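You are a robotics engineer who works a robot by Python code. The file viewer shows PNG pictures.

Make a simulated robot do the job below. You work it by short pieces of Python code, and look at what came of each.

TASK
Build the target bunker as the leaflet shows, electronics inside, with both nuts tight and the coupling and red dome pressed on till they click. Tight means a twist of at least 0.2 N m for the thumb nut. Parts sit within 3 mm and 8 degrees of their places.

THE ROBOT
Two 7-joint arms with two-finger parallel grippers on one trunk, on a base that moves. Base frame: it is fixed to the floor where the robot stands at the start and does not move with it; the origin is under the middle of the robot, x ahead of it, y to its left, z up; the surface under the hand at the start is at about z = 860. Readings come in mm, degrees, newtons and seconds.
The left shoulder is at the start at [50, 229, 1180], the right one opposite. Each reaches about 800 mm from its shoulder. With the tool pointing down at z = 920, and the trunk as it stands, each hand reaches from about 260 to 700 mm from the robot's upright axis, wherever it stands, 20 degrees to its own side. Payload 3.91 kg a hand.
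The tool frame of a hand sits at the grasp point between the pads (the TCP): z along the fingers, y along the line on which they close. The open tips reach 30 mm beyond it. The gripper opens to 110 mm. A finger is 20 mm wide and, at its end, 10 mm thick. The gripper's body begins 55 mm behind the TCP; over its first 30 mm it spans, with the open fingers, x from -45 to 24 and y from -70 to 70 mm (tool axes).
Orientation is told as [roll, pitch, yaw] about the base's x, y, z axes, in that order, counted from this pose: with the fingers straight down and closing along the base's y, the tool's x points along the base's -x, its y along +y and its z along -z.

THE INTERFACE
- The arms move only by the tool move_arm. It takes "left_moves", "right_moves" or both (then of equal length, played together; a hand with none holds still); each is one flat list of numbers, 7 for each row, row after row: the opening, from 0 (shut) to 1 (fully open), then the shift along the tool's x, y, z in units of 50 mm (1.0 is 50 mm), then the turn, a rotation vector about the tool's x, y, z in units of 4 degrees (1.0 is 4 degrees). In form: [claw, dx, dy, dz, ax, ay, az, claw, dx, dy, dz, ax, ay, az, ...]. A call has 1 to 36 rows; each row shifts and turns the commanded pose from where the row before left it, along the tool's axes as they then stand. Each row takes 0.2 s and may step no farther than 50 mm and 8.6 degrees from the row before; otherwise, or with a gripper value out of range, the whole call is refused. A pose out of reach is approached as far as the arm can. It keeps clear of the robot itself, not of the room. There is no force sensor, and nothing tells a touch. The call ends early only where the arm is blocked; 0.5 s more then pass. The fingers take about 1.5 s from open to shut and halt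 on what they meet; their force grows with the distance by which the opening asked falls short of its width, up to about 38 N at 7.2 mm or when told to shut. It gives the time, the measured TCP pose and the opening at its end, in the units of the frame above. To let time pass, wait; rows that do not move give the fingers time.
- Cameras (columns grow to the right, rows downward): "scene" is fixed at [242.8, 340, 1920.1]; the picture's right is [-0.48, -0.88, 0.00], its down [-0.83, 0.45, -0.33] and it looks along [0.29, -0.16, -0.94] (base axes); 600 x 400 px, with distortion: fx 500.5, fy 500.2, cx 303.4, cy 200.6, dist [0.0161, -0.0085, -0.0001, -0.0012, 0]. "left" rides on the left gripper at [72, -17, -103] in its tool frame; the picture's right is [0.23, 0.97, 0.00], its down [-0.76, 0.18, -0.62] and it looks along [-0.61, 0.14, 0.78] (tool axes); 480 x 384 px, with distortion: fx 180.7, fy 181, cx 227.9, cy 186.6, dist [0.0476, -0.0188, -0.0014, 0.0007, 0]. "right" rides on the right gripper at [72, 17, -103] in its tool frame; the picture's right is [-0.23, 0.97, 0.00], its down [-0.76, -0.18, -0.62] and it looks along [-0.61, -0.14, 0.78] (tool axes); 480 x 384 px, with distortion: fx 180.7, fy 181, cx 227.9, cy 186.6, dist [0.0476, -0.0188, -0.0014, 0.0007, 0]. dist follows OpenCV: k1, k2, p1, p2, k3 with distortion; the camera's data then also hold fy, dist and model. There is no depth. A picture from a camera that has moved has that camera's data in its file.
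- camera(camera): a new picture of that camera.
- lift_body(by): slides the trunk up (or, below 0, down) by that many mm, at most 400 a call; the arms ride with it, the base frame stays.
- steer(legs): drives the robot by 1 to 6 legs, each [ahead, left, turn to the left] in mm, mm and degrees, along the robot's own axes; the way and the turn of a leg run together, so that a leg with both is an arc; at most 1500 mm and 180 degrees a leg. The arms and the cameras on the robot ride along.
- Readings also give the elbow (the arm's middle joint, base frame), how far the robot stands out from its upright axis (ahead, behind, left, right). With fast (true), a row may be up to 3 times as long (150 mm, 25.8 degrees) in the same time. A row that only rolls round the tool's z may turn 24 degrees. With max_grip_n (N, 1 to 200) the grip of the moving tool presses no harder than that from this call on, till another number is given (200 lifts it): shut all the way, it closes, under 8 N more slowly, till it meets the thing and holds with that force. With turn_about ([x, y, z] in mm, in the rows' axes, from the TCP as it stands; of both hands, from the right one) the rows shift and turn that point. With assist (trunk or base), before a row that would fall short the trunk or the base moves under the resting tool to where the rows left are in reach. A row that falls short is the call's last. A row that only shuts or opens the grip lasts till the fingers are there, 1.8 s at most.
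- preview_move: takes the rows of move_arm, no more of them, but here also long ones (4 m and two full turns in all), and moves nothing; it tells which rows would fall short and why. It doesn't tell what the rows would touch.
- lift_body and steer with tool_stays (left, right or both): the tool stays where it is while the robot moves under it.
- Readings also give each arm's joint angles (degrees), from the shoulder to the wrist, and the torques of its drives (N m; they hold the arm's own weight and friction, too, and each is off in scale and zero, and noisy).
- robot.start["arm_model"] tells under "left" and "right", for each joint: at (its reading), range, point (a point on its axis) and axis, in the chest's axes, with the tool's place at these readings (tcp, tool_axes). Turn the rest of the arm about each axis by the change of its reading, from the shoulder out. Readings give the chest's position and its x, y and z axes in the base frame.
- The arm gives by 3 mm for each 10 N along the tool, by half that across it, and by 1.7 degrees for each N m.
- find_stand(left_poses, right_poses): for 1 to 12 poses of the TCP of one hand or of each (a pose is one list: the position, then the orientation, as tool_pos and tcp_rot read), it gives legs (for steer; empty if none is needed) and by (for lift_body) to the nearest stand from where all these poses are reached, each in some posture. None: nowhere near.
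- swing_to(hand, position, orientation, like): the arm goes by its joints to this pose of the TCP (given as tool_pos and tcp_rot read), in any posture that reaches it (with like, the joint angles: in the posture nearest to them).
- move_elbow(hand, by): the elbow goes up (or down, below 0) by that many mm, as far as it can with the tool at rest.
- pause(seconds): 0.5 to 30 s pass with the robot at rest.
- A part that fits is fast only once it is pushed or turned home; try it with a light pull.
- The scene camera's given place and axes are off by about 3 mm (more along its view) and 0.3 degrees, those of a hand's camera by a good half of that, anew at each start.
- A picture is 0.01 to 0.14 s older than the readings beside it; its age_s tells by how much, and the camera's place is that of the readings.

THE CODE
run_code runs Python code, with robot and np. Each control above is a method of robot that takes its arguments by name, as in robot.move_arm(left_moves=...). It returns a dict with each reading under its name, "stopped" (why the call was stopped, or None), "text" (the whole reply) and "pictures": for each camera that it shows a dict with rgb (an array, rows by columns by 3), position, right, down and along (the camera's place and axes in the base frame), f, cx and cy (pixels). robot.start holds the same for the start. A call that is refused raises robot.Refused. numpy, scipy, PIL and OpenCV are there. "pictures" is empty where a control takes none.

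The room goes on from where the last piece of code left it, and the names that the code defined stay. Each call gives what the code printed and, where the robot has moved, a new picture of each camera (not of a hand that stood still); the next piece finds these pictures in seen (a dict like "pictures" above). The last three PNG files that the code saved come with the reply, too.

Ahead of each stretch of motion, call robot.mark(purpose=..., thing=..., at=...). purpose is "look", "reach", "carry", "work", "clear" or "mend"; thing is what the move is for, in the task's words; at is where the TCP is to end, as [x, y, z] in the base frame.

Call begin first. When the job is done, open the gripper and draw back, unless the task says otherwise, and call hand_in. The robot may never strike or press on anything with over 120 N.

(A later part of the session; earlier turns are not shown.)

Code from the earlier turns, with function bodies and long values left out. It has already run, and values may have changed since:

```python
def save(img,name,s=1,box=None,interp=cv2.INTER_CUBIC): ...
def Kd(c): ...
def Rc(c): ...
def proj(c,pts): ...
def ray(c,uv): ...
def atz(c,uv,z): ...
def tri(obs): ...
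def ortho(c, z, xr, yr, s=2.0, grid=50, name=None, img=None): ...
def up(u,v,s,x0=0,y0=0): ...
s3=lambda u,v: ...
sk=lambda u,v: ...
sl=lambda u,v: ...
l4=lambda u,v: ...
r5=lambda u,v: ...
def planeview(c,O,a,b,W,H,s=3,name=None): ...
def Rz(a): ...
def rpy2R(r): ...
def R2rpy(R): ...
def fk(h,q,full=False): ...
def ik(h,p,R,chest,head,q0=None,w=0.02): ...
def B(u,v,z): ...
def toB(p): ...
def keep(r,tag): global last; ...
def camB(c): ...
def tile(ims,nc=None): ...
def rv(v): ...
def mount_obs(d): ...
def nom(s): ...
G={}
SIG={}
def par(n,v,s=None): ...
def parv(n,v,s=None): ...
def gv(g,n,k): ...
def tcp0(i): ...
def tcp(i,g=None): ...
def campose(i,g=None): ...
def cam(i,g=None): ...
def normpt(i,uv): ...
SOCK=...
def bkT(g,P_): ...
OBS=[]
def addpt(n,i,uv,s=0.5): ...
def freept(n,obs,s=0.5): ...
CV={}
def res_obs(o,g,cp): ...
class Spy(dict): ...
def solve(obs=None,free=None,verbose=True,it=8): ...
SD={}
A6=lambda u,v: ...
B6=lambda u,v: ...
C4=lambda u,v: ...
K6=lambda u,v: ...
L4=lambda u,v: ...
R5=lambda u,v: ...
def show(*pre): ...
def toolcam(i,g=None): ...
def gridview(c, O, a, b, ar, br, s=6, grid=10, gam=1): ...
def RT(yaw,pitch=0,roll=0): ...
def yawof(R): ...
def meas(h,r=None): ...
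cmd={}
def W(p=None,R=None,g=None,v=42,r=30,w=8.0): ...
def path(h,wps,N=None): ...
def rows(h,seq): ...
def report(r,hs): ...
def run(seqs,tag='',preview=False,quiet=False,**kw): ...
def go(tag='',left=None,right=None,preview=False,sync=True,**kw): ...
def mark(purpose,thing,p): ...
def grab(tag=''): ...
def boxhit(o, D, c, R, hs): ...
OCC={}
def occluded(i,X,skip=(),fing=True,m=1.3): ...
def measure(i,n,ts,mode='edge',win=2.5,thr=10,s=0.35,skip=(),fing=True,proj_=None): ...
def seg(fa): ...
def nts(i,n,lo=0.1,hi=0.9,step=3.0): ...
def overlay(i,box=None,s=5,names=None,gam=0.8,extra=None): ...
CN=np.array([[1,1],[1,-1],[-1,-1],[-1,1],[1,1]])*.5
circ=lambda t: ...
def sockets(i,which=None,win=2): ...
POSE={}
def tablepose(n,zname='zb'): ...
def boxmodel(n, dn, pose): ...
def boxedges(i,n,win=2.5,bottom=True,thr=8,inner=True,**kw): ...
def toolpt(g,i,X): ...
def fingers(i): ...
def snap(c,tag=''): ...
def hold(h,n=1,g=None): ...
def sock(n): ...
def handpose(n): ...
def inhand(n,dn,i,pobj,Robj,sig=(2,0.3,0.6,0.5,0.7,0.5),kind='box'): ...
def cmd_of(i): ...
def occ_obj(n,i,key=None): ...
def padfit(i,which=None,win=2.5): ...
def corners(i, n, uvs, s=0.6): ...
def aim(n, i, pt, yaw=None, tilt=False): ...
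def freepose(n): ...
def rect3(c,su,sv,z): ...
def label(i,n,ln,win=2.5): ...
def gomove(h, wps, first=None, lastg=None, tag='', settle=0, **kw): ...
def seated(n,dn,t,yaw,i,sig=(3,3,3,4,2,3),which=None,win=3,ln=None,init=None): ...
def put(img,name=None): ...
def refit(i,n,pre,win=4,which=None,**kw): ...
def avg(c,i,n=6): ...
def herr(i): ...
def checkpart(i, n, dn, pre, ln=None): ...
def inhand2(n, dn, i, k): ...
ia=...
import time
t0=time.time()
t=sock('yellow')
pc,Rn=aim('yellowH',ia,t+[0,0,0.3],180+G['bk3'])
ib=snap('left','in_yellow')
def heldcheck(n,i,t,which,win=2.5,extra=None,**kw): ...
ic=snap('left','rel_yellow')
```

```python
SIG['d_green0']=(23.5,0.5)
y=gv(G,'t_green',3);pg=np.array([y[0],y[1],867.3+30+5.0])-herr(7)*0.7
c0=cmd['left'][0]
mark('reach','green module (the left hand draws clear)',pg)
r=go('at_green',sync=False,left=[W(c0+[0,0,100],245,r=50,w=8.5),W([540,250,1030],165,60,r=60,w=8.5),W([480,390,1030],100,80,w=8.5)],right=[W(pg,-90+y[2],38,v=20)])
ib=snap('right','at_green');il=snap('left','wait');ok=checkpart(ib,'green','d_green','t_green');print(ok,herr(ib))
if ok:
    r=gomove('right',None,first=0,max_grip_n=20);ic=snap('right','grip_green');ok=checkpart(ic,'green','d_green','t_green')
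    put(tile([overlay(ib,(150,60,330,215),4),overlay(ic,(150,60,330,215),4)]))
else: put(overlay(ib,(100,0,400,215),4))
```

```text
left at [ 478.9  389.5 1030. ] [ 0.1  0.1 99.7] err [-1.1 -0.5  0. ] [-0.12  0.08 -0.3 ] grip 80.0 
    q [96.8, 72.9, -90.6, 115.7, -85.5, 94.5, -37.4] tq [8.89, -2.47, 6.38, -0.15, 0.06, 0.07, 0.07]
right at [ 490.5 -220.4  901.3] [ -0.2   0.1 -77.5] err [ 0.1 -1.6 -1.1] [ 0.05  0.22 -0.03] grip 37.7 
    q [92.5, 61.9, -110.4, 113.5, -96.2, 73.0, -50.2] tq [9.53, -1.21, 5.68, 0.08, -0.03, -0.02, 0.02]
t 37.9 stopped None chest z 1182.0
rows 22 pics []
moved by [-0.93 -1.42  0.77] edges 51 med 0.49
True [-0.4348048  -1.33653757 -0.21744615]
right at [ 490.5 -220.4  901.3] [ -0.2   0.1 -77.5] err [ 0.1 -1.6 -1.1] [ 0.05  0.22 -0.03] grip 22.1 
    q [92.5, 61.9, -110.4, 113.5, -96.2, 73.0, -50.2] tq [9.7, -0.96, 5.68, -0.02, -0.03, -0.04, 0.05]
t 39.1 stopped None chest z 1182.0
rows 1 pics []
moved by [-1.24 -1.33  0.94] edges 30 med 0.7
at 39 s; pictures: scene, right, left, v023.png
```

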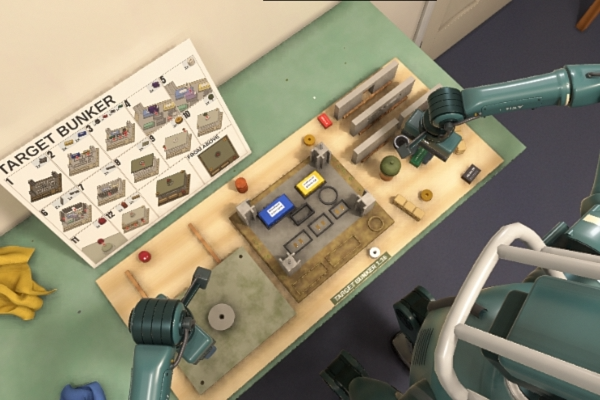

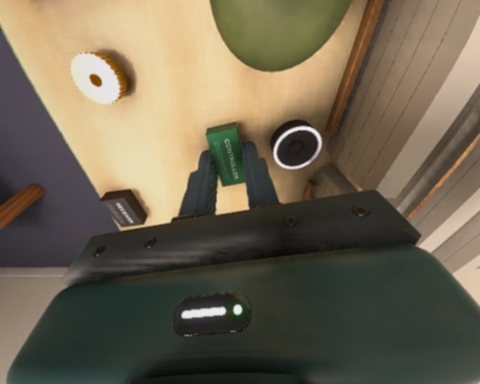

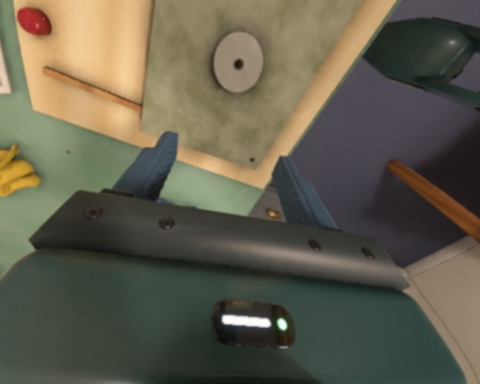

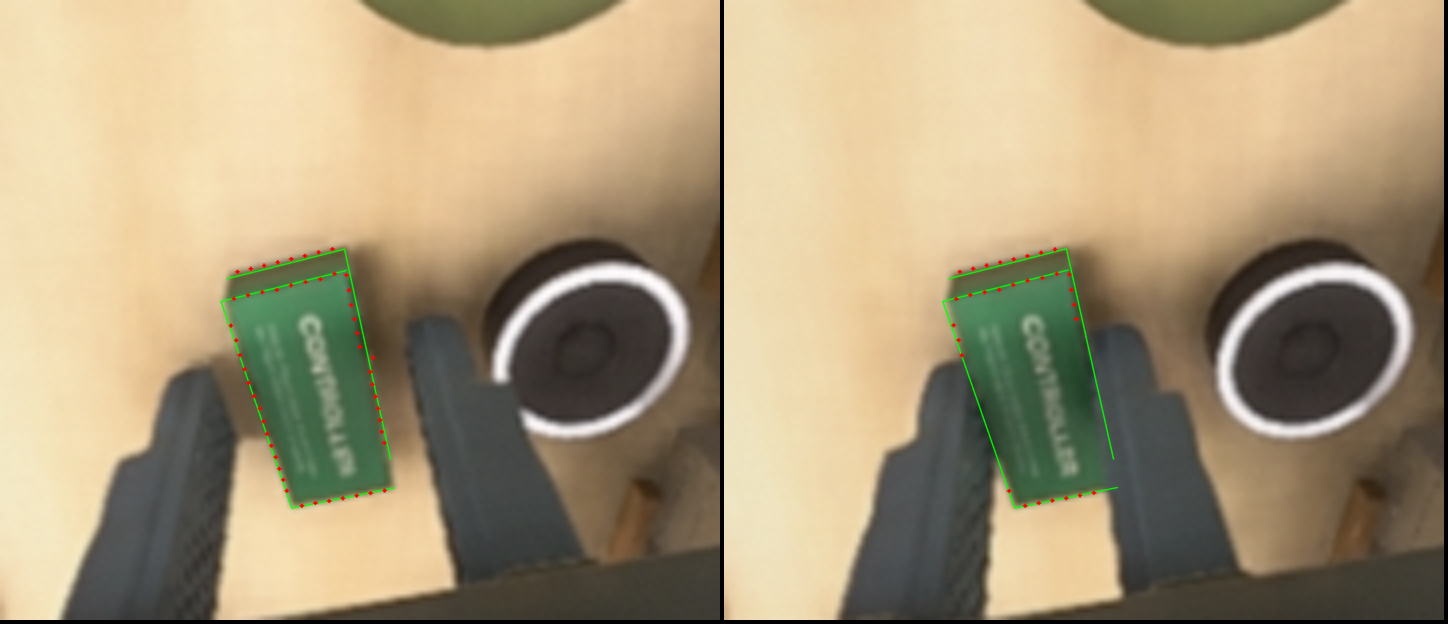

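```python
def dropobs(pre,i=None): OBS[:]=[o for o in OBS if not(o['n'].startswith(pre) and (i is None or o['i']==i))]
SIG['d_green0']=(23,0.2);SIG['d_green1']=(49,0.4)
def settle_dims(n,ib,ic):
    dropobs(f'{n}C',ib)
    for rep in range(2):
        for k in range(3): G[f't_{n}{k}']=G[f'c_{n}_{ib}_{k}'] if rep==0 else G[f't_{n}{k}']
        boxedges(ib,n+'T',2.5)
        ims={o['i'] for o in OBS if o['n'].startswith(n+'T')}
        solve(obs=[o for o in OBS if o['i'] in ims and o['i']>=7 or o['n'].startswith(n+'T')],verbose=False,free=['t_'+n,'d_'+n]+[f'i{i}_' for i in ims if i>=7])
    for k in range(6): G[f'i{ic}_{k}']=G[f'i{ib}_{k}'];SIG[f'i{ic}_{k}']=(G[f'i{ib}_{k}'],0.2 if k<3 else 0.04)
    show('t_'+n,'d_'+n);checkpart(ic,n,'d_'+n,'t_'+n);inhand2(n,'d_'+n,ic,f'c_{n}_{ic}_')
settle_dims('green',ib,ic)
SEAT=0.8
t=sock('green')+[0,0,SEAT];c0=cmd['right'][0];hz=G['h_green2']
mv=[W(c0+[0,0,105],-80,r=55),W([t[0],t[1],1007],-90.2,r=45),W([t[0],t[1]+1,t[2]+hz+12],v=30)]
r=go(preview=True,right=mv)
if 'every row' in r['text']:
    mark('carry','green module',[t[0],t[1],t[2]+hz])
    r=go('over_green',right=mv);ia=snap('right','over_green')
    occ_obj('greenH',ia);refit(ia,'greenH',['h_green'],which=['green','black','red'])
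    print(POSE['greenH'][0](G,ia),t)
    put(overlay(ia,(100,0,400,215),5,[n for n in CV if n.startswith('rim_')]))
```

```text
t_green [490.3, -219.0, 12.8] +- [0.14, 0.2, 0.33]
d_green [22.89, 48.74, 12.05] +- [0.14, 0.25, 0.41]
moved by [-0.35 -0.    0.47] edges 29 med 0.31
in hand [ 0.45 -0.44 34.57] [-0.23 -0.09 -0.75]
14 rows: every row is in reach
right at [510.7 123.9 929.5] [  0.    0.  -90.1] err [ 1.2 -0.1 -0.7] [0.  0.  0.1] grip 22.1 
    q [93.6, 2.0, -105.4, 84.8, -84.9, 75.0, -8.1] tq [13.16, 0.02, 6.01, -0.97, -0.05, -0.02, 0.06]
t 42.4 stopped None chest z 1180.0
rows 14 pics []
h_green [0.91, 0.06, 33.64, -0.36, 0.22, -0.23] +- [0.3, 0.19, 0.46, 0.47, 0.47, 0.55]
edges 30 hand err [ 0.14 -0.   -0.77]
(array([509.71148524, 124.91097512, 895.83175242]), array([[ 0.99997422, -0.00136695, -0.00704942],
       [ 0.00133488,  0.99998875, -0.00455232],
       [ 0.00705557,  0.00454279,  0.99996479]])) [509.48055339 122.97890848 883.66847419]
at 42 s; pictures: scene, right, v024.png
```

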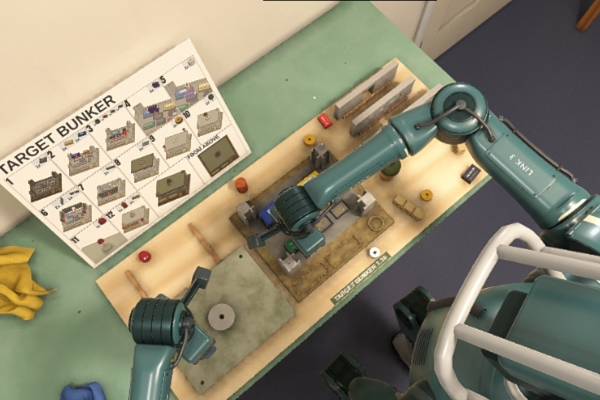

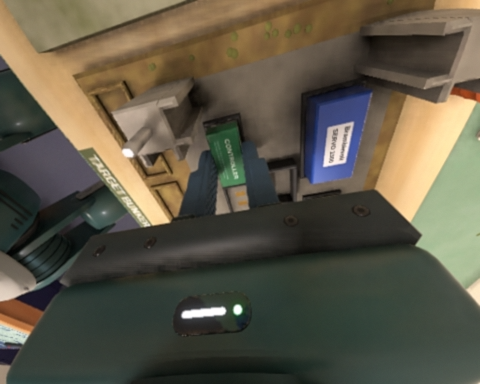

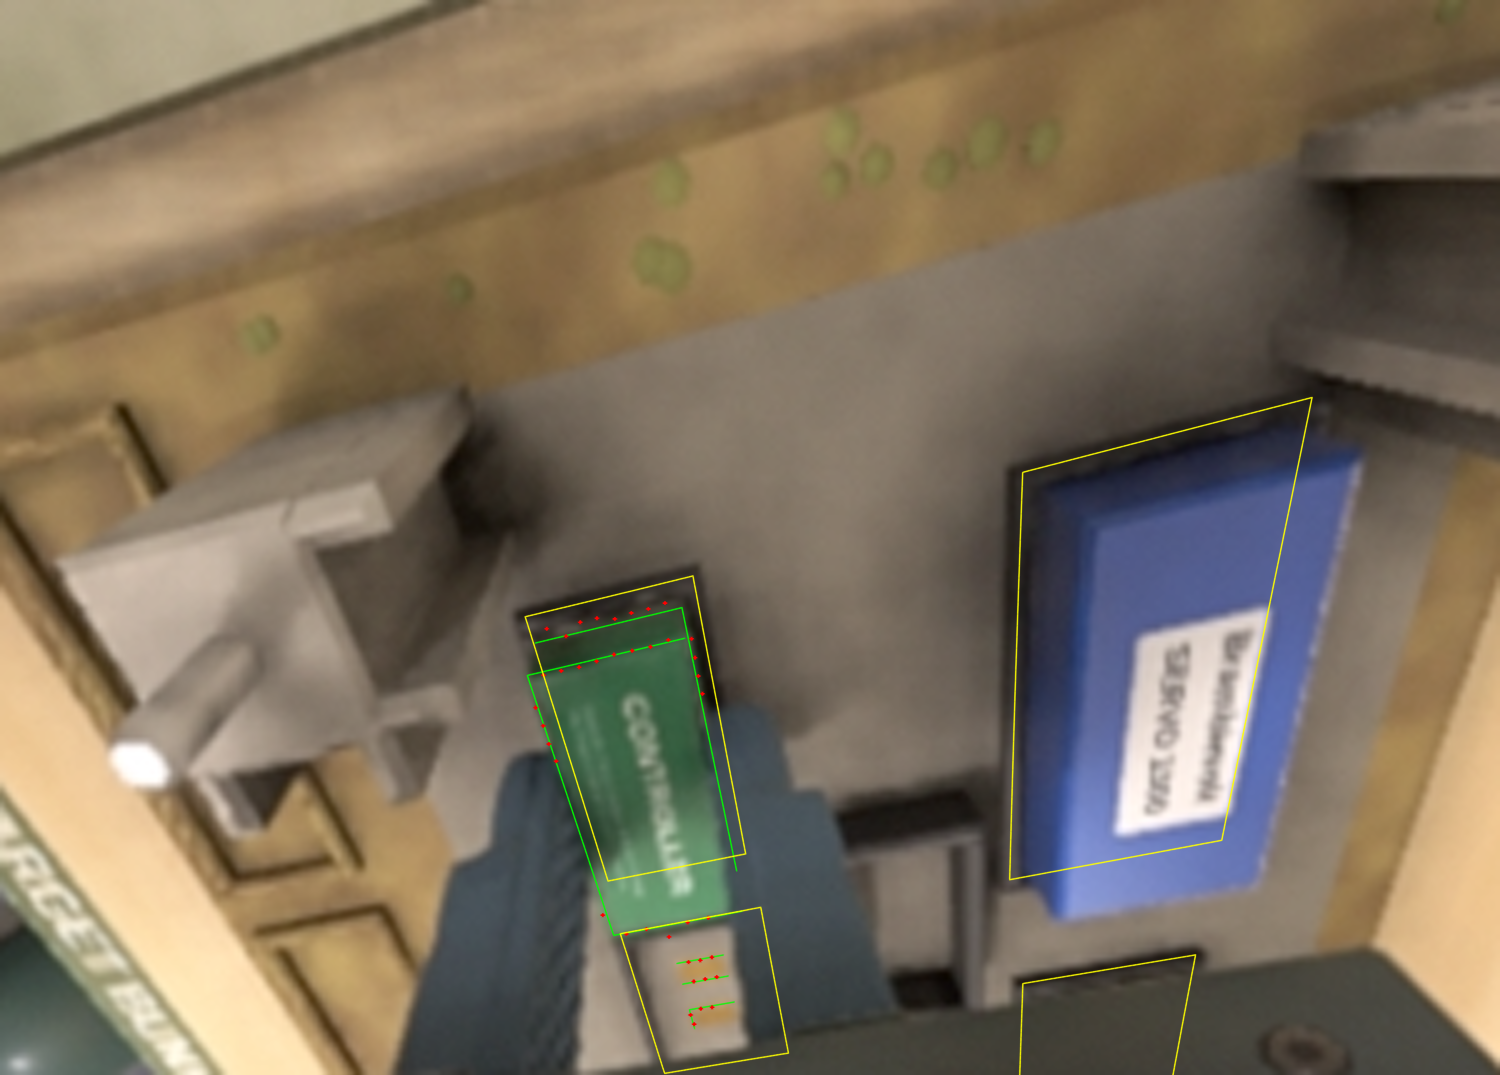

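```python
parv('rimo',[3.0,5.0],[0.7,0.7])
def rimbox(n):
    def pts(g,loc):
        s=gv(g,'s_'+n,4);return bkT(g,np.c_[s[:2]+loc[:,:2]*(s[2:]+g['rimo0']),loc[:,2]*g['rimo1']])
    for k in range(4):
        CV[f'ro_{n}_t{k}']=seg(lambda g,i,k=k:pts(g,np.c_[CN[k:k+2],[1,1]]));CV[f'ro_{n}_b{k}']=seg(lambda g,i,k=k:pts(g,np.c_[CN[k:k+2],[0,0]]))
for n in SOCK: rimbox(n)
def rims(i,which,win=2.5):
    for n in which:
        s=gv(G,'s_'+n,4);o=campose(i)[0]-sock(n);d=s[2:]+3
        vis=[o[0]>d[0]/2,o[1]<-d[1]/2,o[0]<-d[0]/2,o[1]>d[1]/2]
        for k in range(4):
            nm=f'ro_{n}_{"b" if vis[k] else "t"}{k}';measure(i,nm,nts(i,nm),'edge',win,8,s=0.6)
boxmodel('blueI','d_blue',freepose('z_blue_18_'));boxmodel('yellowI','d_yellow',freepose('z_yellow_24_'))
for k,(m,s_) in enumerate(zip([*(sock('blue')+[0,0,.6]),0,0,-0.25],[0.7,0.7,0.7,0.3,0.3,0.8])): SIG[f'z_blue_18_{k}']=(m,s_)
for k,(m,s_) in enumerate(zip([*(sock('yellow')+[0,0,.6]),0,0,179.75],[0.7,0.7,0.7,0.3,0.3,0.8])): SIG[f'z_yellow_24_{k}']=(m,s_)
def bluein(i):
    o=OCC.pop('blue_in');boxedges(i,'blueI',2.5,bottom=False);label(i,'blueI','l_blue');OCC['blue_in']=o
dropobs('greenH',ia)
for k in range(6): G[f'h_green{k}']=SIG[f'h_green{k}'][0]
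boxedges(ic,'greenH',2);dropobs('greenC',ic)
for rep in range(2):
    occ_obj('greenH',ia);rims(ia,['green','blue']);bluein(ia);padfit(ia,['black'])
    for i in (22,23): bluein(i);rims(i,['black','red'])
    for i in (10,12): rims(i,['black','red','green','yellow'])
    solve(verbose=False,it=4,free=['z_blue_18_','rimo','h_green','m_right',f'i{ia}_','i22_','i23_'])
show('rimo','z_blue_18_','h_green','m_right');print(herr(ia),POSE['greenH'][0](G,ia)[0]-t)
pc,Rn=aim('greenH',ia,t+[0,0,0.8],G['bk3']);print(pc-cmd['right'][0],yawof(Rn))
put(overlay(ia,(170,60,400,215),5))
```

```text
rimo [3.77, 2.66] +- [0.09, 0.12]
z_blue_18_ [592.86, 114.79, 884.61, -0.18, 0.57, -0.7] +- [0.09, 0.09, 0.12, 0.17, 0.25, 0.16]
h_green [0.45, -0.42, 34.61, -0.07, -0.05, -0.67] +- [0.28, 0.18, 0.45, 0.47, 0.45, 0.45]
m_right [-0.55, -1.49, 0.81, -0.0, -0.2, -0.25] +- [0.05, 0.05, 0.06, 0.02, 0.01, 0.01]
[-0.13954044  1.05080266 -0.1387037 ] [-0.53356903  2.47384105 11.82780573]
[  0.52690985  -2.47994711 -11.02780573] -91.09543130513367
at 42 s; pictures: v025.png
```

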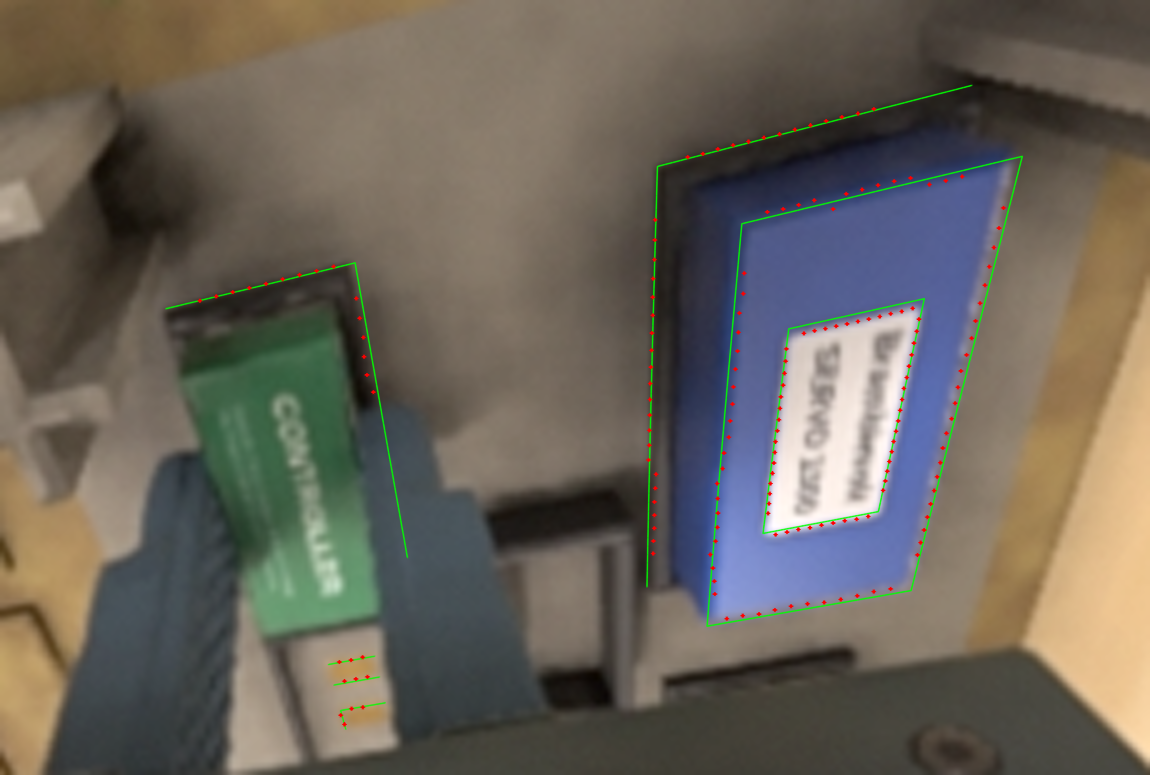

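```python
def label(i,n,ln,win=2.5,meas=True):
    pose,dn=POSE[n]
    for k in range(4):
        def fa(g,i,k=k):
            p,R=pose(g,i);l=gv(g,ln,3);return np.c_[CN[k:k+2]*l[:2],[g[dn+'2']+l[2]]*2]@R.T+p
        CV[f'{n}L{k}']=seg(fa)
        if meas: measure(i,f'{n}L{k}',nts(i,f'{n}L{k}',.1,.9,2),'edge',win,15,s=0.3,skip=[x for x in OCC if x.startswith(n[:4])])
for n in {o['n'][:-2] for o in OBS if o['k']=='c' and o['n'][-2]=='L' and o['n'].startswith('blue')}: label(0,n,'l_blue',meas=False)
G['l_blue2']=1.0;SIG['l_blue2']=(0.5,1.0);SIG['rimo1']=(5,0.3)
for o in OBS:
    if o['n'].startswith('ro_'): o['s']*=2
t0=time.time();solve(verbose=False,it=4);print(time.time()-t0)
show('rimo','z_blue_18_','z_yellow_24_','l_blue','d_blue','h_green','m_right','m_left','bk','zb','pd');t=sock('green')+[0,0,SEAT];print(sock('blue'),herr(ia),POSE['greenH'][0](G,ia)[0]-t)
pc,Rn=aim('greenH',ia,t+[0,0,0.8],G['bk3']);print(pc-cmd['right'][0],yawof(Rn))
```

```text
21.465562105178833
rimo [3.09, 4.38] +- [0.17, 0.25]
z_blue_18_ [592.8, 114.85, 884.1, -0.28, 0.01, -0.48] +- [0.18, 0.18, 0.29, 0.17, 0.25, 0.16]
z_yellow_24_ [593.39, 18.63, 883.95, -0.06, 0.05, 179.79] +- [0.27, 0.34, 0.5, 0.27, 0.29, 0.43]
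l_blue [17.57, 34.64, 1.42, 1.02] +- [0.06, 0.09, 0.08, 0.06]
d_blue [34.0, 69.84, 17.8] +- [0.08, 0.14, 0.28]
h_green [0.54, -0.46, 34.71, -0.07, -0.04, -0.65] +- [0.33, 0.18, 0.49, 0.47, 0.49, 0.45]
m_right [-0.36, -1.46, 0.79, 0.03, -0.2, -0.26] +- [0.16, 0.14, 0.3, 0.06, 0.05, 0.04]
m_left [-2.4, 0.43, 3.16, 0.12, -0.02, -0.1] +- [0.14, 0.12, 0.29, 0.04, 0.05, 0.03]
bk [549.84, 65.9, 881.71, -0.25] +- [0.2, 0.2, 0.39, 0.1]
zb [867.22] +- [0.4]
pd [10.27, 6.15, 1.44] +- [0.03, 0.02, 0.2]
[592.55181684 114.71280129 881.71030084] [-0.08045645  0.66200976  0.06161392] [-0.50937693  2.40253008 13.08173313]
[  0.5018157   -2.40809836 -12.28173313] -90.98458107019847
at 42 s; pictures: none, as the robot has not moved
```

```python
ZS=883.8
def seatpt(n): return np.r_[sock(n)[:2],ZS]
t=seatpt('green');pc,Rn=aim('greenH',ia,t+[0,0.2,0.2],G['bk3']+0.3)
mark('carry','green module',pc)
r=gomove('right',[W(pc+[0,0,7],Rn,v=6,r=2),W(pc,v=4)])
ib=snap('right','in_green')
d=heldcheck('green',ib,t,['black'],extra=lambda i:(bluein(i),rims(i,['green'])))
put(overlay(ib,(170,60,400,215),5,[n for n in CV if n.startswith('rim_green')]))
```

```text
right at [509.7 121.9 919.6] [ -0.1   0.2 -90.6] err [-0.3  0.1  0.9] [0.2  0.1  0.08] grip 22.1 
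    q [92.7, 2.1, -106.1, 84.7, -85.7, 74.1, -7.7] tq [11.01, -0.2, 5.11, -1.12, -0.03, -0.33, 0.04]
t 43.5 stopped None chest z 1180.1
rows 4 pics []
green off by [-0.39  0.35  2.34] yaw 0.04 hand err [-0.39  0.72  2.2 ]
at 44 s; pictures: scene, right, v026.png
```

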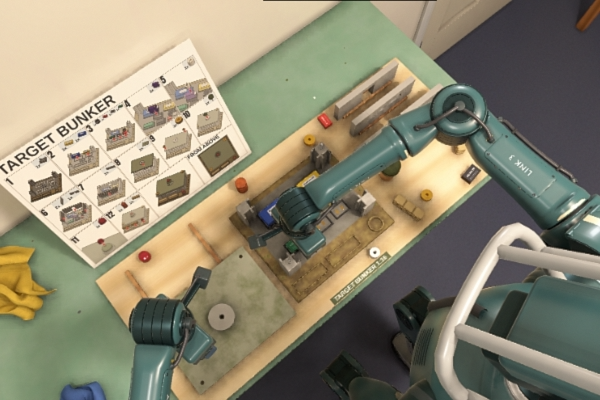

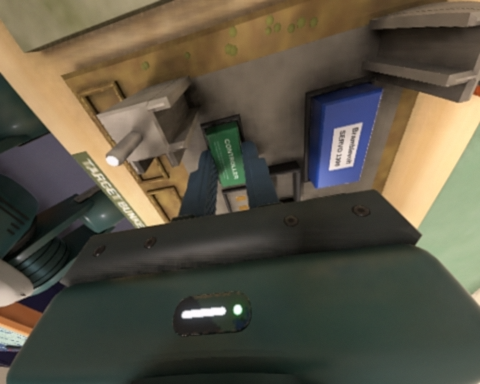

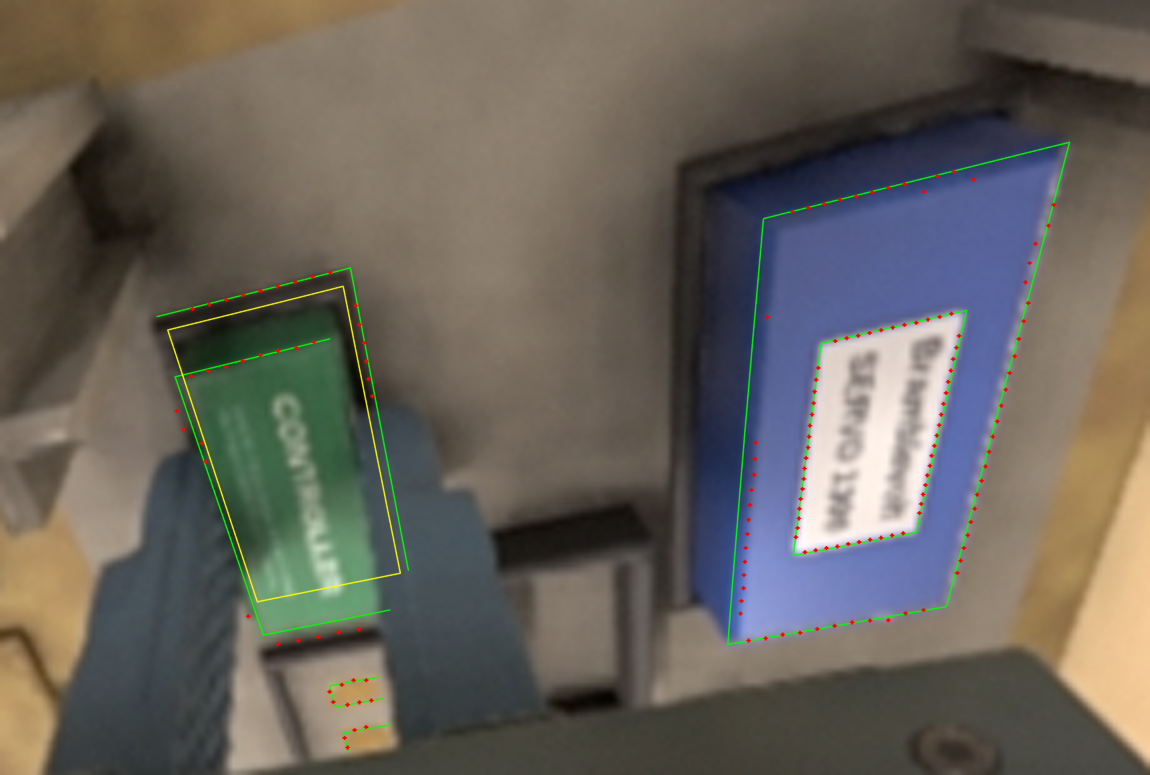

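```python
mark('clear','green module',cmd['right'][0]+[0,0,2])
s=[(cmd['right'][0]+[0,0,1.5],cmd['right'][1],0.0)];s+=[(s[0][0],s[0][1],35/110)]
r=run({'right':s});ic=snap('right','rel_green')
bluein(ic);seated('green','d_green',t,G['bk3'],ic,which=['black'],sig=(2,2,3,3,2,3))
put(overlay(ic,(170,90,300,215),6,[n for n in CV if n.startswith('rim_green')],gam=0.6))
```

```text
right at [510.  122.2 918.6] [ -0.1   0.3 -90.6] err [ 0.   0.5 -1.6] [0.3  0.1  0.08] grip 35.1 
    q [92.6, 2.2, -106.2, 84.8, -85.8, 74.0, -7.7] tq [12.92, -0.4, 5.96, -1.08, -0.07, -0.02, 0.12]
t 44.2 stopped None chest z 1180.0
rows 2 pics []
green off its place by [ 0.24 -0.17  4.15 -4.39  0.55  0.87] hand err [-0.5   0.72 -0.71]
at 44 s; pictures: scene, right, v027.png
```

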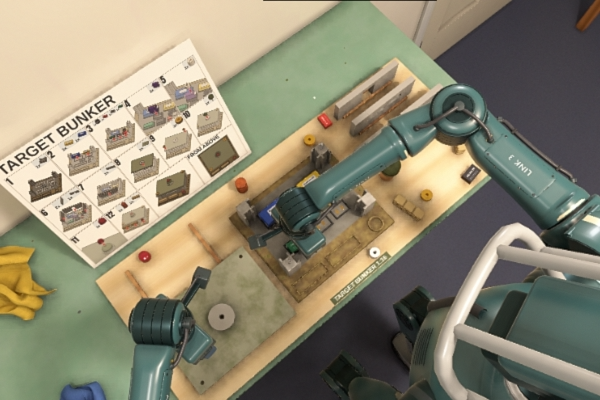

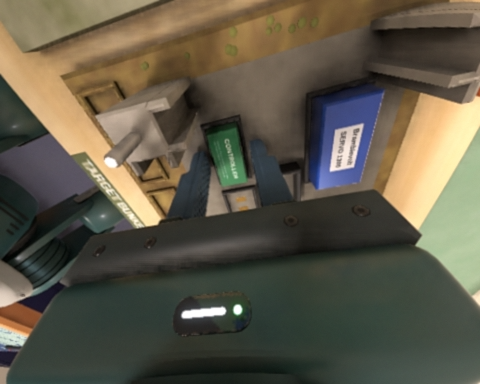

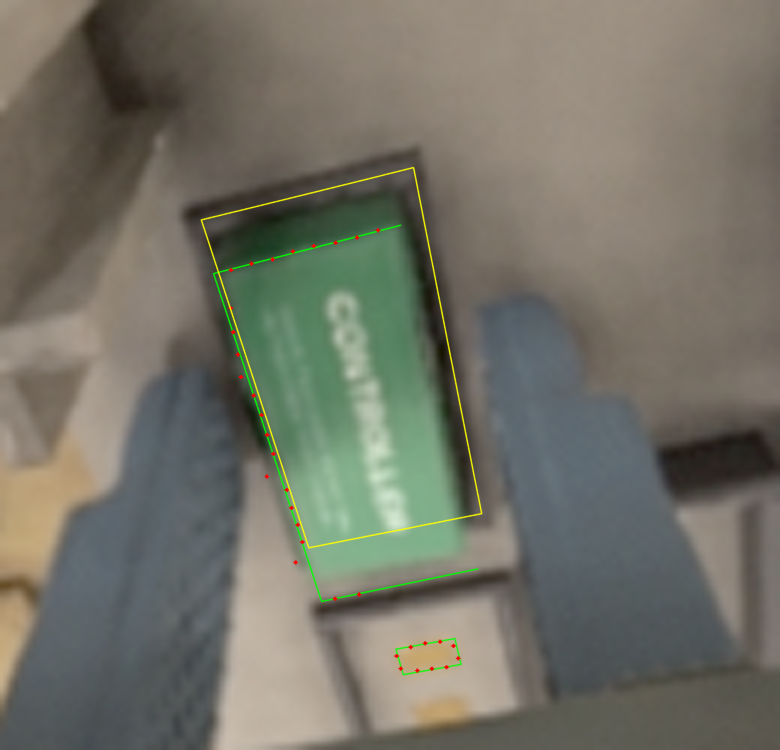

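```python
COL=dict(green=[-0.8,1.3,-0.5],red=[1.0,-0.5,-0.5],servo=[0.5,-1.2,0.7])
def seated(n,dn,t,yaw,i,sig=(2,2,3,3,2,3),which=None,win=3,ln=None,init=None,thr=3,reps=3):
    k=f'z_{n}_{i}_';parv(k,[*t,0,0,yaw],sig);boxmodel(f'{n}S{i}',dn,freepose(k))
    for j in range(6): G[f'{k}{j}']=([*t,0,0,yaw] if init is None else init)[j]
    for rep in range(reps):
        occ_obj(f'{n}S{i}',i);boxedges(i,f'{n}S{i}',win,bottom=False,thr=thr if n in COL else 8,proj_=COL.get(n))
        if which: padfit(i,which,3)
        if ln: label(i,f'{n}S{i}',ln,win)
        solve(obs=[o for o in OBS if o['i']==i],verbose=False,free=[k,f'i{i}_'])
    print(n,'off its place by',(gv(G,k,6)-[*t,0,0,yaw]).round(2),'hand err',herr(i).round(2))
seated('green','d_green',t,G['bk3'],ic,which=['black'])
put(overlay(ic,(170,90,300,215),6,[n for n in CV if n.startswith('ro_green_t')],gam=0.6))
```

```text
green off its place by [-0.59  0.24  0.25 -0.86  0.23 -0.56] hand err [-0.5   0.72 -0.7 ]
at 44 s; pictures: v028.png
```

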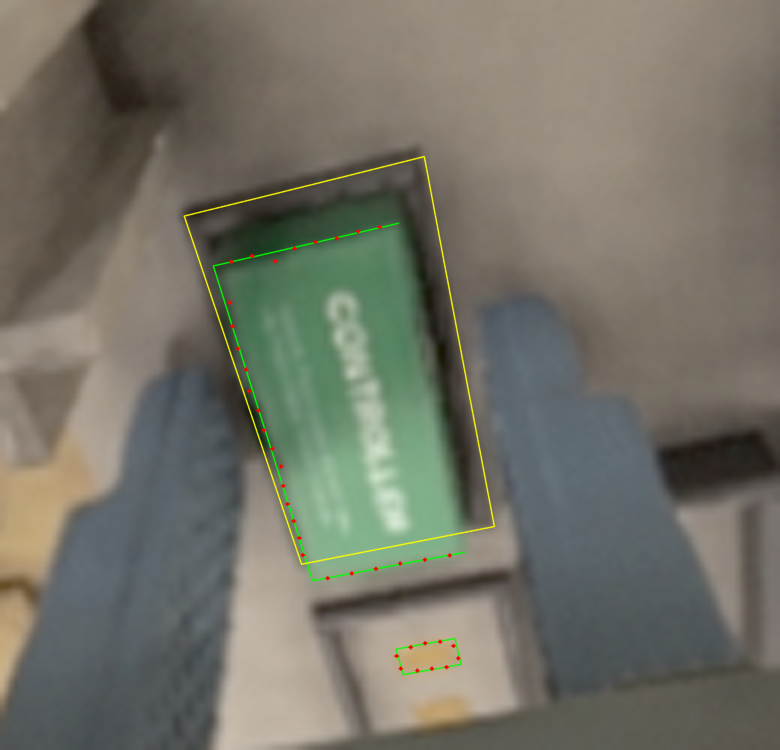

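```python
OCC['green_in']=(seatpt('green')+[0,0,6],0,(11.5,24.5,6),ic+1,1e9);IG=ic
y=gv(G,'t_black',3);c0=cmd['right'][0];mark('reach','black module',[y[0],y[1],904])
r=go('pre_black',right=[W(c0+[0,0,85],-90,38,r=40),W([y[0],y[1],1000],-90+y[2],44,r=60),W([y[0],y[1],935],v=30)])
ia=snap('right','pre_black');refit(ia,'blackT',['t_black','d_black'])
y=gv(G,'t_black',3);pg=np.array([y[0],y[1],867.3+30+6.3])-herr(ia)*0.7
nE=sum(len(o['t']) for o in OBS if o['i']==ia and o['n'].startswith('blackT'))
ims=[overlay(ia,(150,60,330,215),3)]
if nE>25 and np.linalg.norm(pg[:2]-cmd['right'][0][:2])<4:
    r=gomove('right',[W(pg,-90+y[2],40,v=20)])
    ib=snap('right','at_black');ok=checkpart(ib,'black','d_black','t_black');print(ok,herr(ib));ims.append(overlay(ib,(150,60,330,215),3))
    if ok:
        r=gomove('right',None,first=0);ic=snap('right','grip_black');settle_dims('black',ib,ic);ims.append(overlay(ic,(150,60,330,215),3))
put(tile(ims))
```

```text
right at [ 386.  -278.7  933.9] [ -0.2   0.1 -81.4] err [ 0.7 -1.4 -1.1] [ 0.07  0.21 -0.06] grip 44.1 
    q [98.0, 87.8, -111.0, 133.7, -98.6, 80.6, -51.9] tq [4.92, -1.95, 4.64, 0.39, -0.07, -0.08, 0.01]
t 47.6 stopped None chest z 1180.6
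rows 15 pics []
t_black [385.37, -277.25, 8.78] +- [0.1, 0.19, 0.38]
d_black [24.19, 37.9, 12.94] +- [0.17, 0.2, 0.27]
edges 40 hand err [ 0.43 -0.41 -1.28]
right at [ 384.3 -277.4  904.1] [ -0.2   0.1 -81.4] err [-0.7 -0.5 -0.4] [ 0.07  0.21 -0.18] grip 40.0 
    q [93.8, 86.1, -113.4, 132.3, -103.1, 75.5, -50.8] tq [4.84, -1.25, 4.56, 0.26, -0.09, -0.12, 0.07]
t 48.9 stopped None chest z 1180.6
rows 3 pics []
moved by [-1.07  0.16  0.19] edges 44 med 0.2
True [-0.45764952  0.14304786 -0.76786904]
right at [ 384.3 -277.4  904. ] [ -0.2   0.1 -81.4] err [-0.7 -0.5 -0.5] [ 0.07  0.21 -0.18] grip 24.4 
    q [93.8, 86.1, -113.4, 132.3, -103.2, 75.5, -50.8] tq [4.98, -0.85, 4.64, 0.71, -0.01, -0.05, 0.05]
t 49.9 stopped None chest z 1180.6
rows 1 pics []
t_black [385.34, -277.3, 8.83] +- [0.11, 0.2, 0.32]
d_black [24.25, 38.08, 12.88] +- [0.15, 0.19, 0.28]
moved by [-0.71 -0.05 -1.85] edges 27 med 0.41
in hand [-0.4  -0.92 36.56] [-0.2  -0.15  1.62]
at 50 s; pictures: scene, right, v029.png
```

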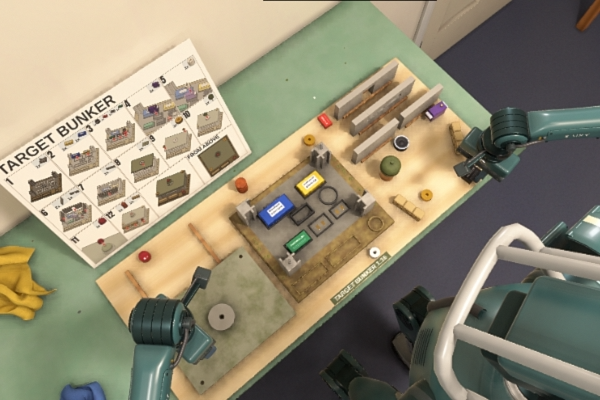

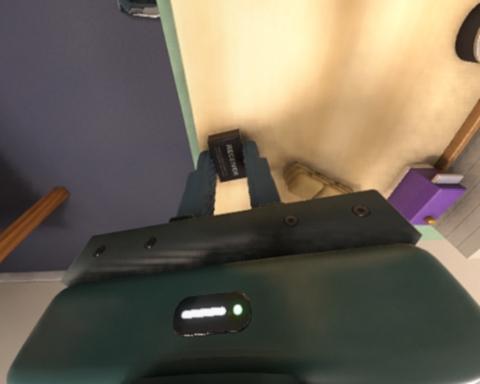

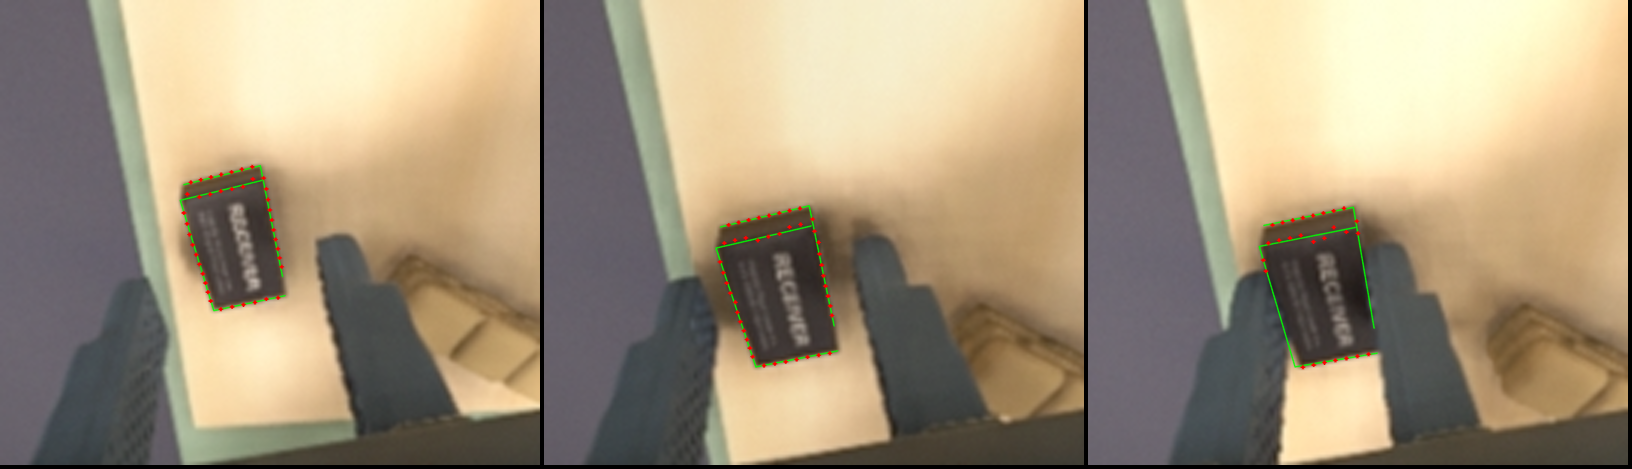

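```python
G['h_black1']=-0.6;SIG['h_black1']=(-0.6,0.3);G['h_black5']=0.3;SIG['h_black5']=(0.3,0.5)
boxmodel('greenI','d_green',freepose(f'z_green_{IG}_'))
def partin(i,n,**kw):
    o=OCC.pop(n+'_in',None);boxedges(i,n+'I',2.5,bottom=False,thr=3 if n in COL else 8,proj_=COL.get(n),**kw)
    if n=='blue': label(i,'blueI','l_blue')
    if o: OCC[n+'_in']=o
def locate(i,fn,reps=2):
    for rep in range(reps):
        fn(i);solve(obs=[o for o in OBS if o['i']==i],verbose=False,free=[f'i{i}_'])
    print('hand err',herr(i).round(2),'sd',[round(float(SD[f'i{i}_{k}']),2) for k in range(3)])
t=seatpt('black');c0=cmd['right'][0];hz=G['h_black2']
mv=[W(c0+[0,0,105],-83,r=60),W([t[0],t[1],1007],-90.2,r=45),W([t[0],t[1],t[2]+hz+12],v=30)]
mark('carry','black module',[t[0],t[1],t[2]+hz])
r=go('over_black',right=mv);ia=snap('right','over_black');occ_obj('blackH',ia)
locate(ia,lambda i:(partin(i,'blue'),partin(i,'green'),partin(i,'yellow'),rims(i,['black','red']),padfit(i,['red'])))
print(POSE['blackH'][0](G,ia)[0]-t)
put(overlay(ia,(130,0,430,215),4,[n for n in CV if n.startswith(('rim_black','blackH_t'))],gam=0.6))
```

```text
right at [509.1  61.7 931.6] [  0.2   0.1 -90.2] err [-0.2  1.  -0.8] [ 0.1 -0.2 -0. ] grip 24.4 
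    q [95.5, 13.0, -106.7, 95.3, -86.1, 74.0, -8.8] tq [12.5, -0.06, 6.07, -1.2, -0.05, -0.05, 0.06]
t 53.1 stopped None chest z 1180.0
rows 14 pics []
hand err [-0.56  1.72  0.3 ] sd [0.09, 0.07, 0.12]
[-0.98428167  1.37258219 12.29400282]
at 53 s; pictures: scene, right, v030.png
```

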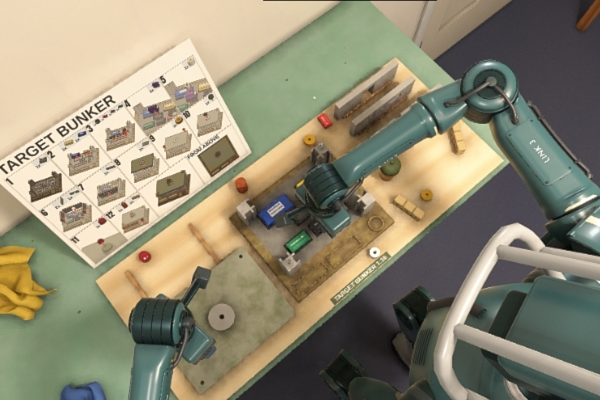

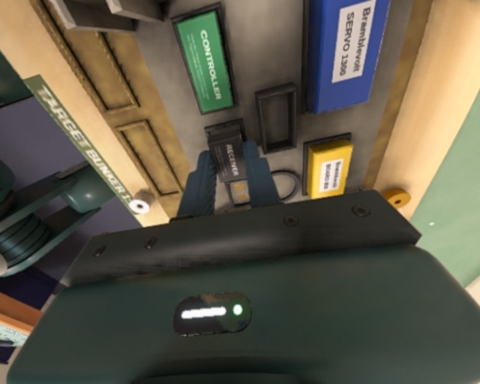

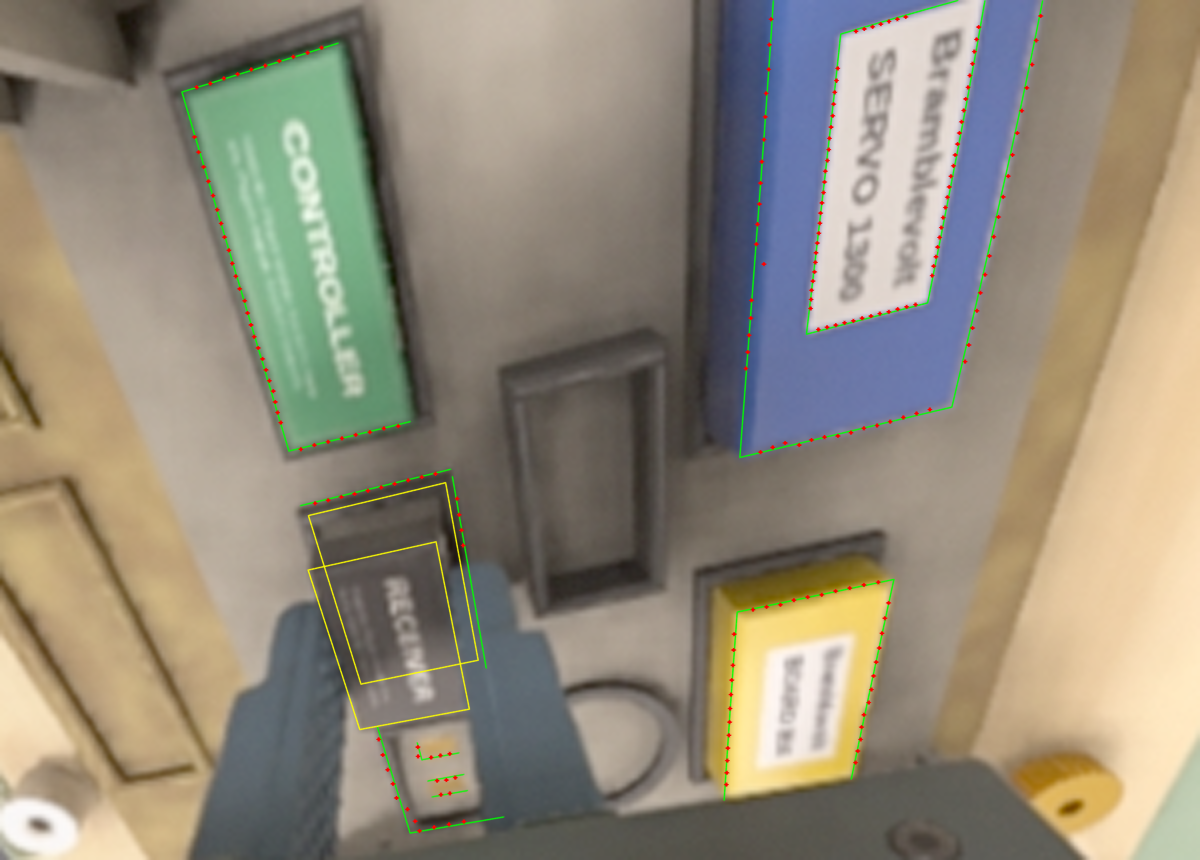

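```python
pc,Rn=aim('blackH',ia,t+[0,0,0.3],G['bk3'])
mark('carry','black module',pc)
r=gomove('right',[W(pc+[0,0,7],Rn,v=6,r=2),W(pc,v=4)])
ib=snap('right','in_black');occ_obj('blackH',ib)
ctx=lambda i:(partin(i,'blue'),partin(i,'green'),partin(i,'yellow'),padfit(i,['red']))
locate(ib,ctx);d=POSE['blackH'][0](G,ib)[0]-t;print(d)
ims=[overlay(ib,(170,90,300,215),5,[n for n in CV if n.startswith(('ro_black_t','blackH_t'))],gam=0.5)]
if np.abs(d[:2]).max()<1.2 and d[2]<2.2:
    mark('clear','black module',cmd['right'][0])
    r=gomove('right',None,first=30.5);ic=snap('right','rel_black');locate(ic,ctx)
    seated('black','d_black',t,G['bk3'],ic,win=2.5);ims.append(overlay(ic,(170,90,300,215),5,[n for n in CV if n.startswith(('ro_black_t'))],gam=0.5))
put(tile(ims))
```

```text
right at [509.   60.1 920.3] [  0.1   0.2 -90.1] err [-1.3  0.8 -0.1] [ 0.2 -0.1 -0.1] grip 24.4 
    q [94.3, 13.1, -107.6, 95.0, -87.3, 72.9, -9.0] tq [12.59, 0.97, 5.87, -0.86, -0.16, 0.2, 0.02]
t 54.3 stopped None chest z 1179.9
rows 4 pics []
hand err [-1.11  1.22  0.43] sd [0.07, 0.06, 0.11]
[-0.64490483 -0.43039872  0.4353625 ]
right at [509.5  59.6 920.3] [  0.1   0.2 -90.2] err [-0.8  0.3 -0.1] [ 0.2 -0.1 -0.2] grip 30.1 
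    q [94.2, 13.1, -107.6, 94.9, -87.3, 72.9, -9.0] tq [12.7, -0.6, 5.93, -1.26, 0.05, 0.05, 0.05]
t 54.9 stopped None chest z 1180.0
rows 1 pics []
hand err [-0.8   0.93 -0.33] sd [0.07, 0.06, 0.11]
black off its place by [ 0.38  1.63  3.5   1.36  1.62 -0.81] hand err [-0.8   0.93 -0.34]
at 55 s; pictures: scene, right, v031.png
```

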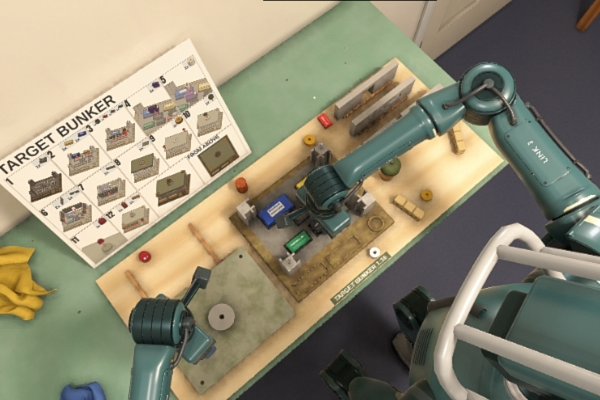

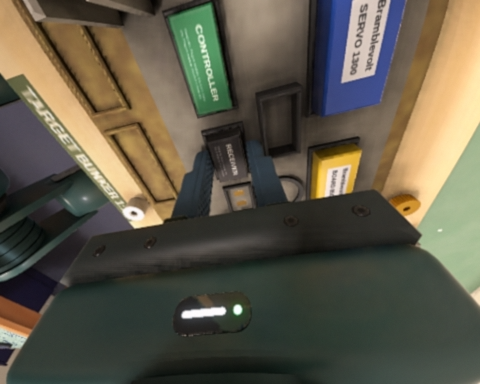

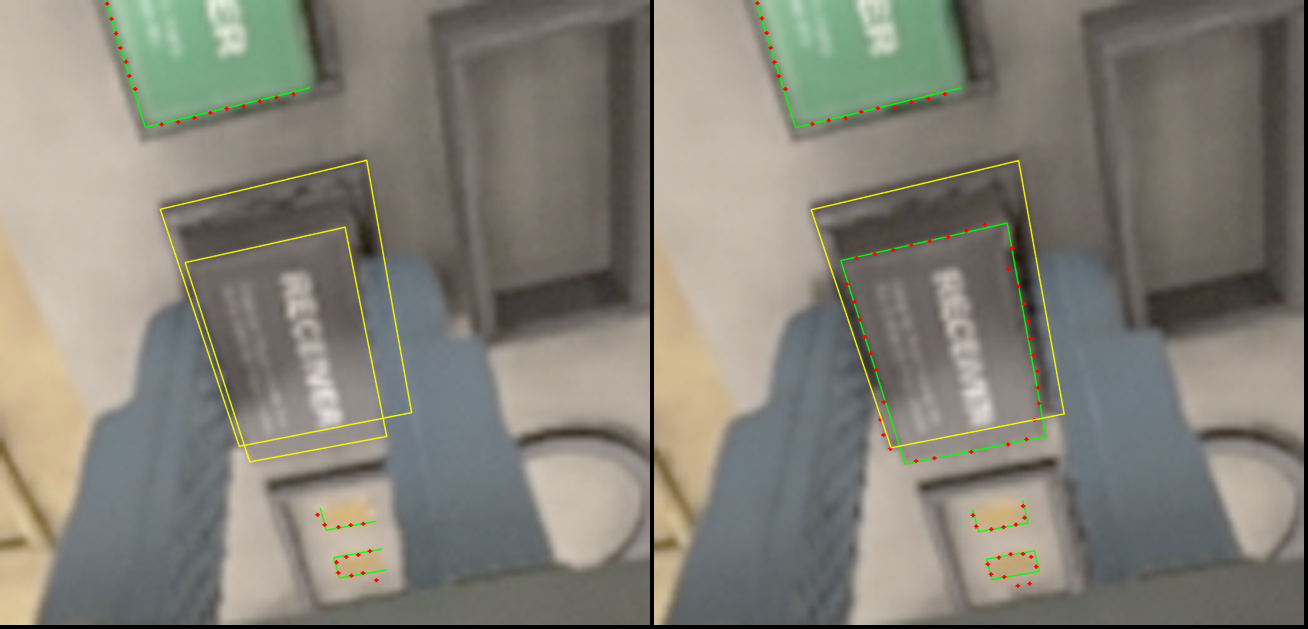

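```python
IK_=ic
SIG['d_black0']=(25,0.2);SIG['d_black1']=(39,0.3)
y=gv(G,'t_red',3);c0=cmd['right'][0];mark('reach','red module',[y[0],y[1],904])
mv=[W(c0+[0,0,100],-90,31,r=40),W([y[0],y[1],1025],y[2],50,r=45),W([y[0],y[1],935],v=30)]
r=go(preview=True,right=mv)
r=go('pre_red',right=mv)
ia=snap('right','pre_red');refit(ia,'redT',['t_red','d_red'])
put(tile([overlay(ia,(100,0,400,215),4),ortho(cam(ia),879,(670,720),(-135,-90),12,0)]))
```

```text
12 rows: every row is in reach
right at [ 695.4 -113.5  935.2] [ -0.1  -0.1 -94.5] err [-0.5 -0.3  0.2] [-0.09  0.11  0.12] grip 50.3 
    q [89.8, 19.8, -102.6, 53.2, -82.5, 80.0, -52.8] tq [15.86, -0.63, 4.82, -1.09, -0.02, -0.08, 0.07]
t 57.9 stopped None chest z 1179.9
rows 12 pics []
t_red [695.69, -113.03, -94.62] +- [0.32, 0.26, 0.58]
d_red [19.37, 31.68, 12.0] +- [0.26, 0.27, 0.54]
edges 35 hand err [-0.6  -0.17 -0.51]
at 58 s; pictures: scene, right, v032.png
```

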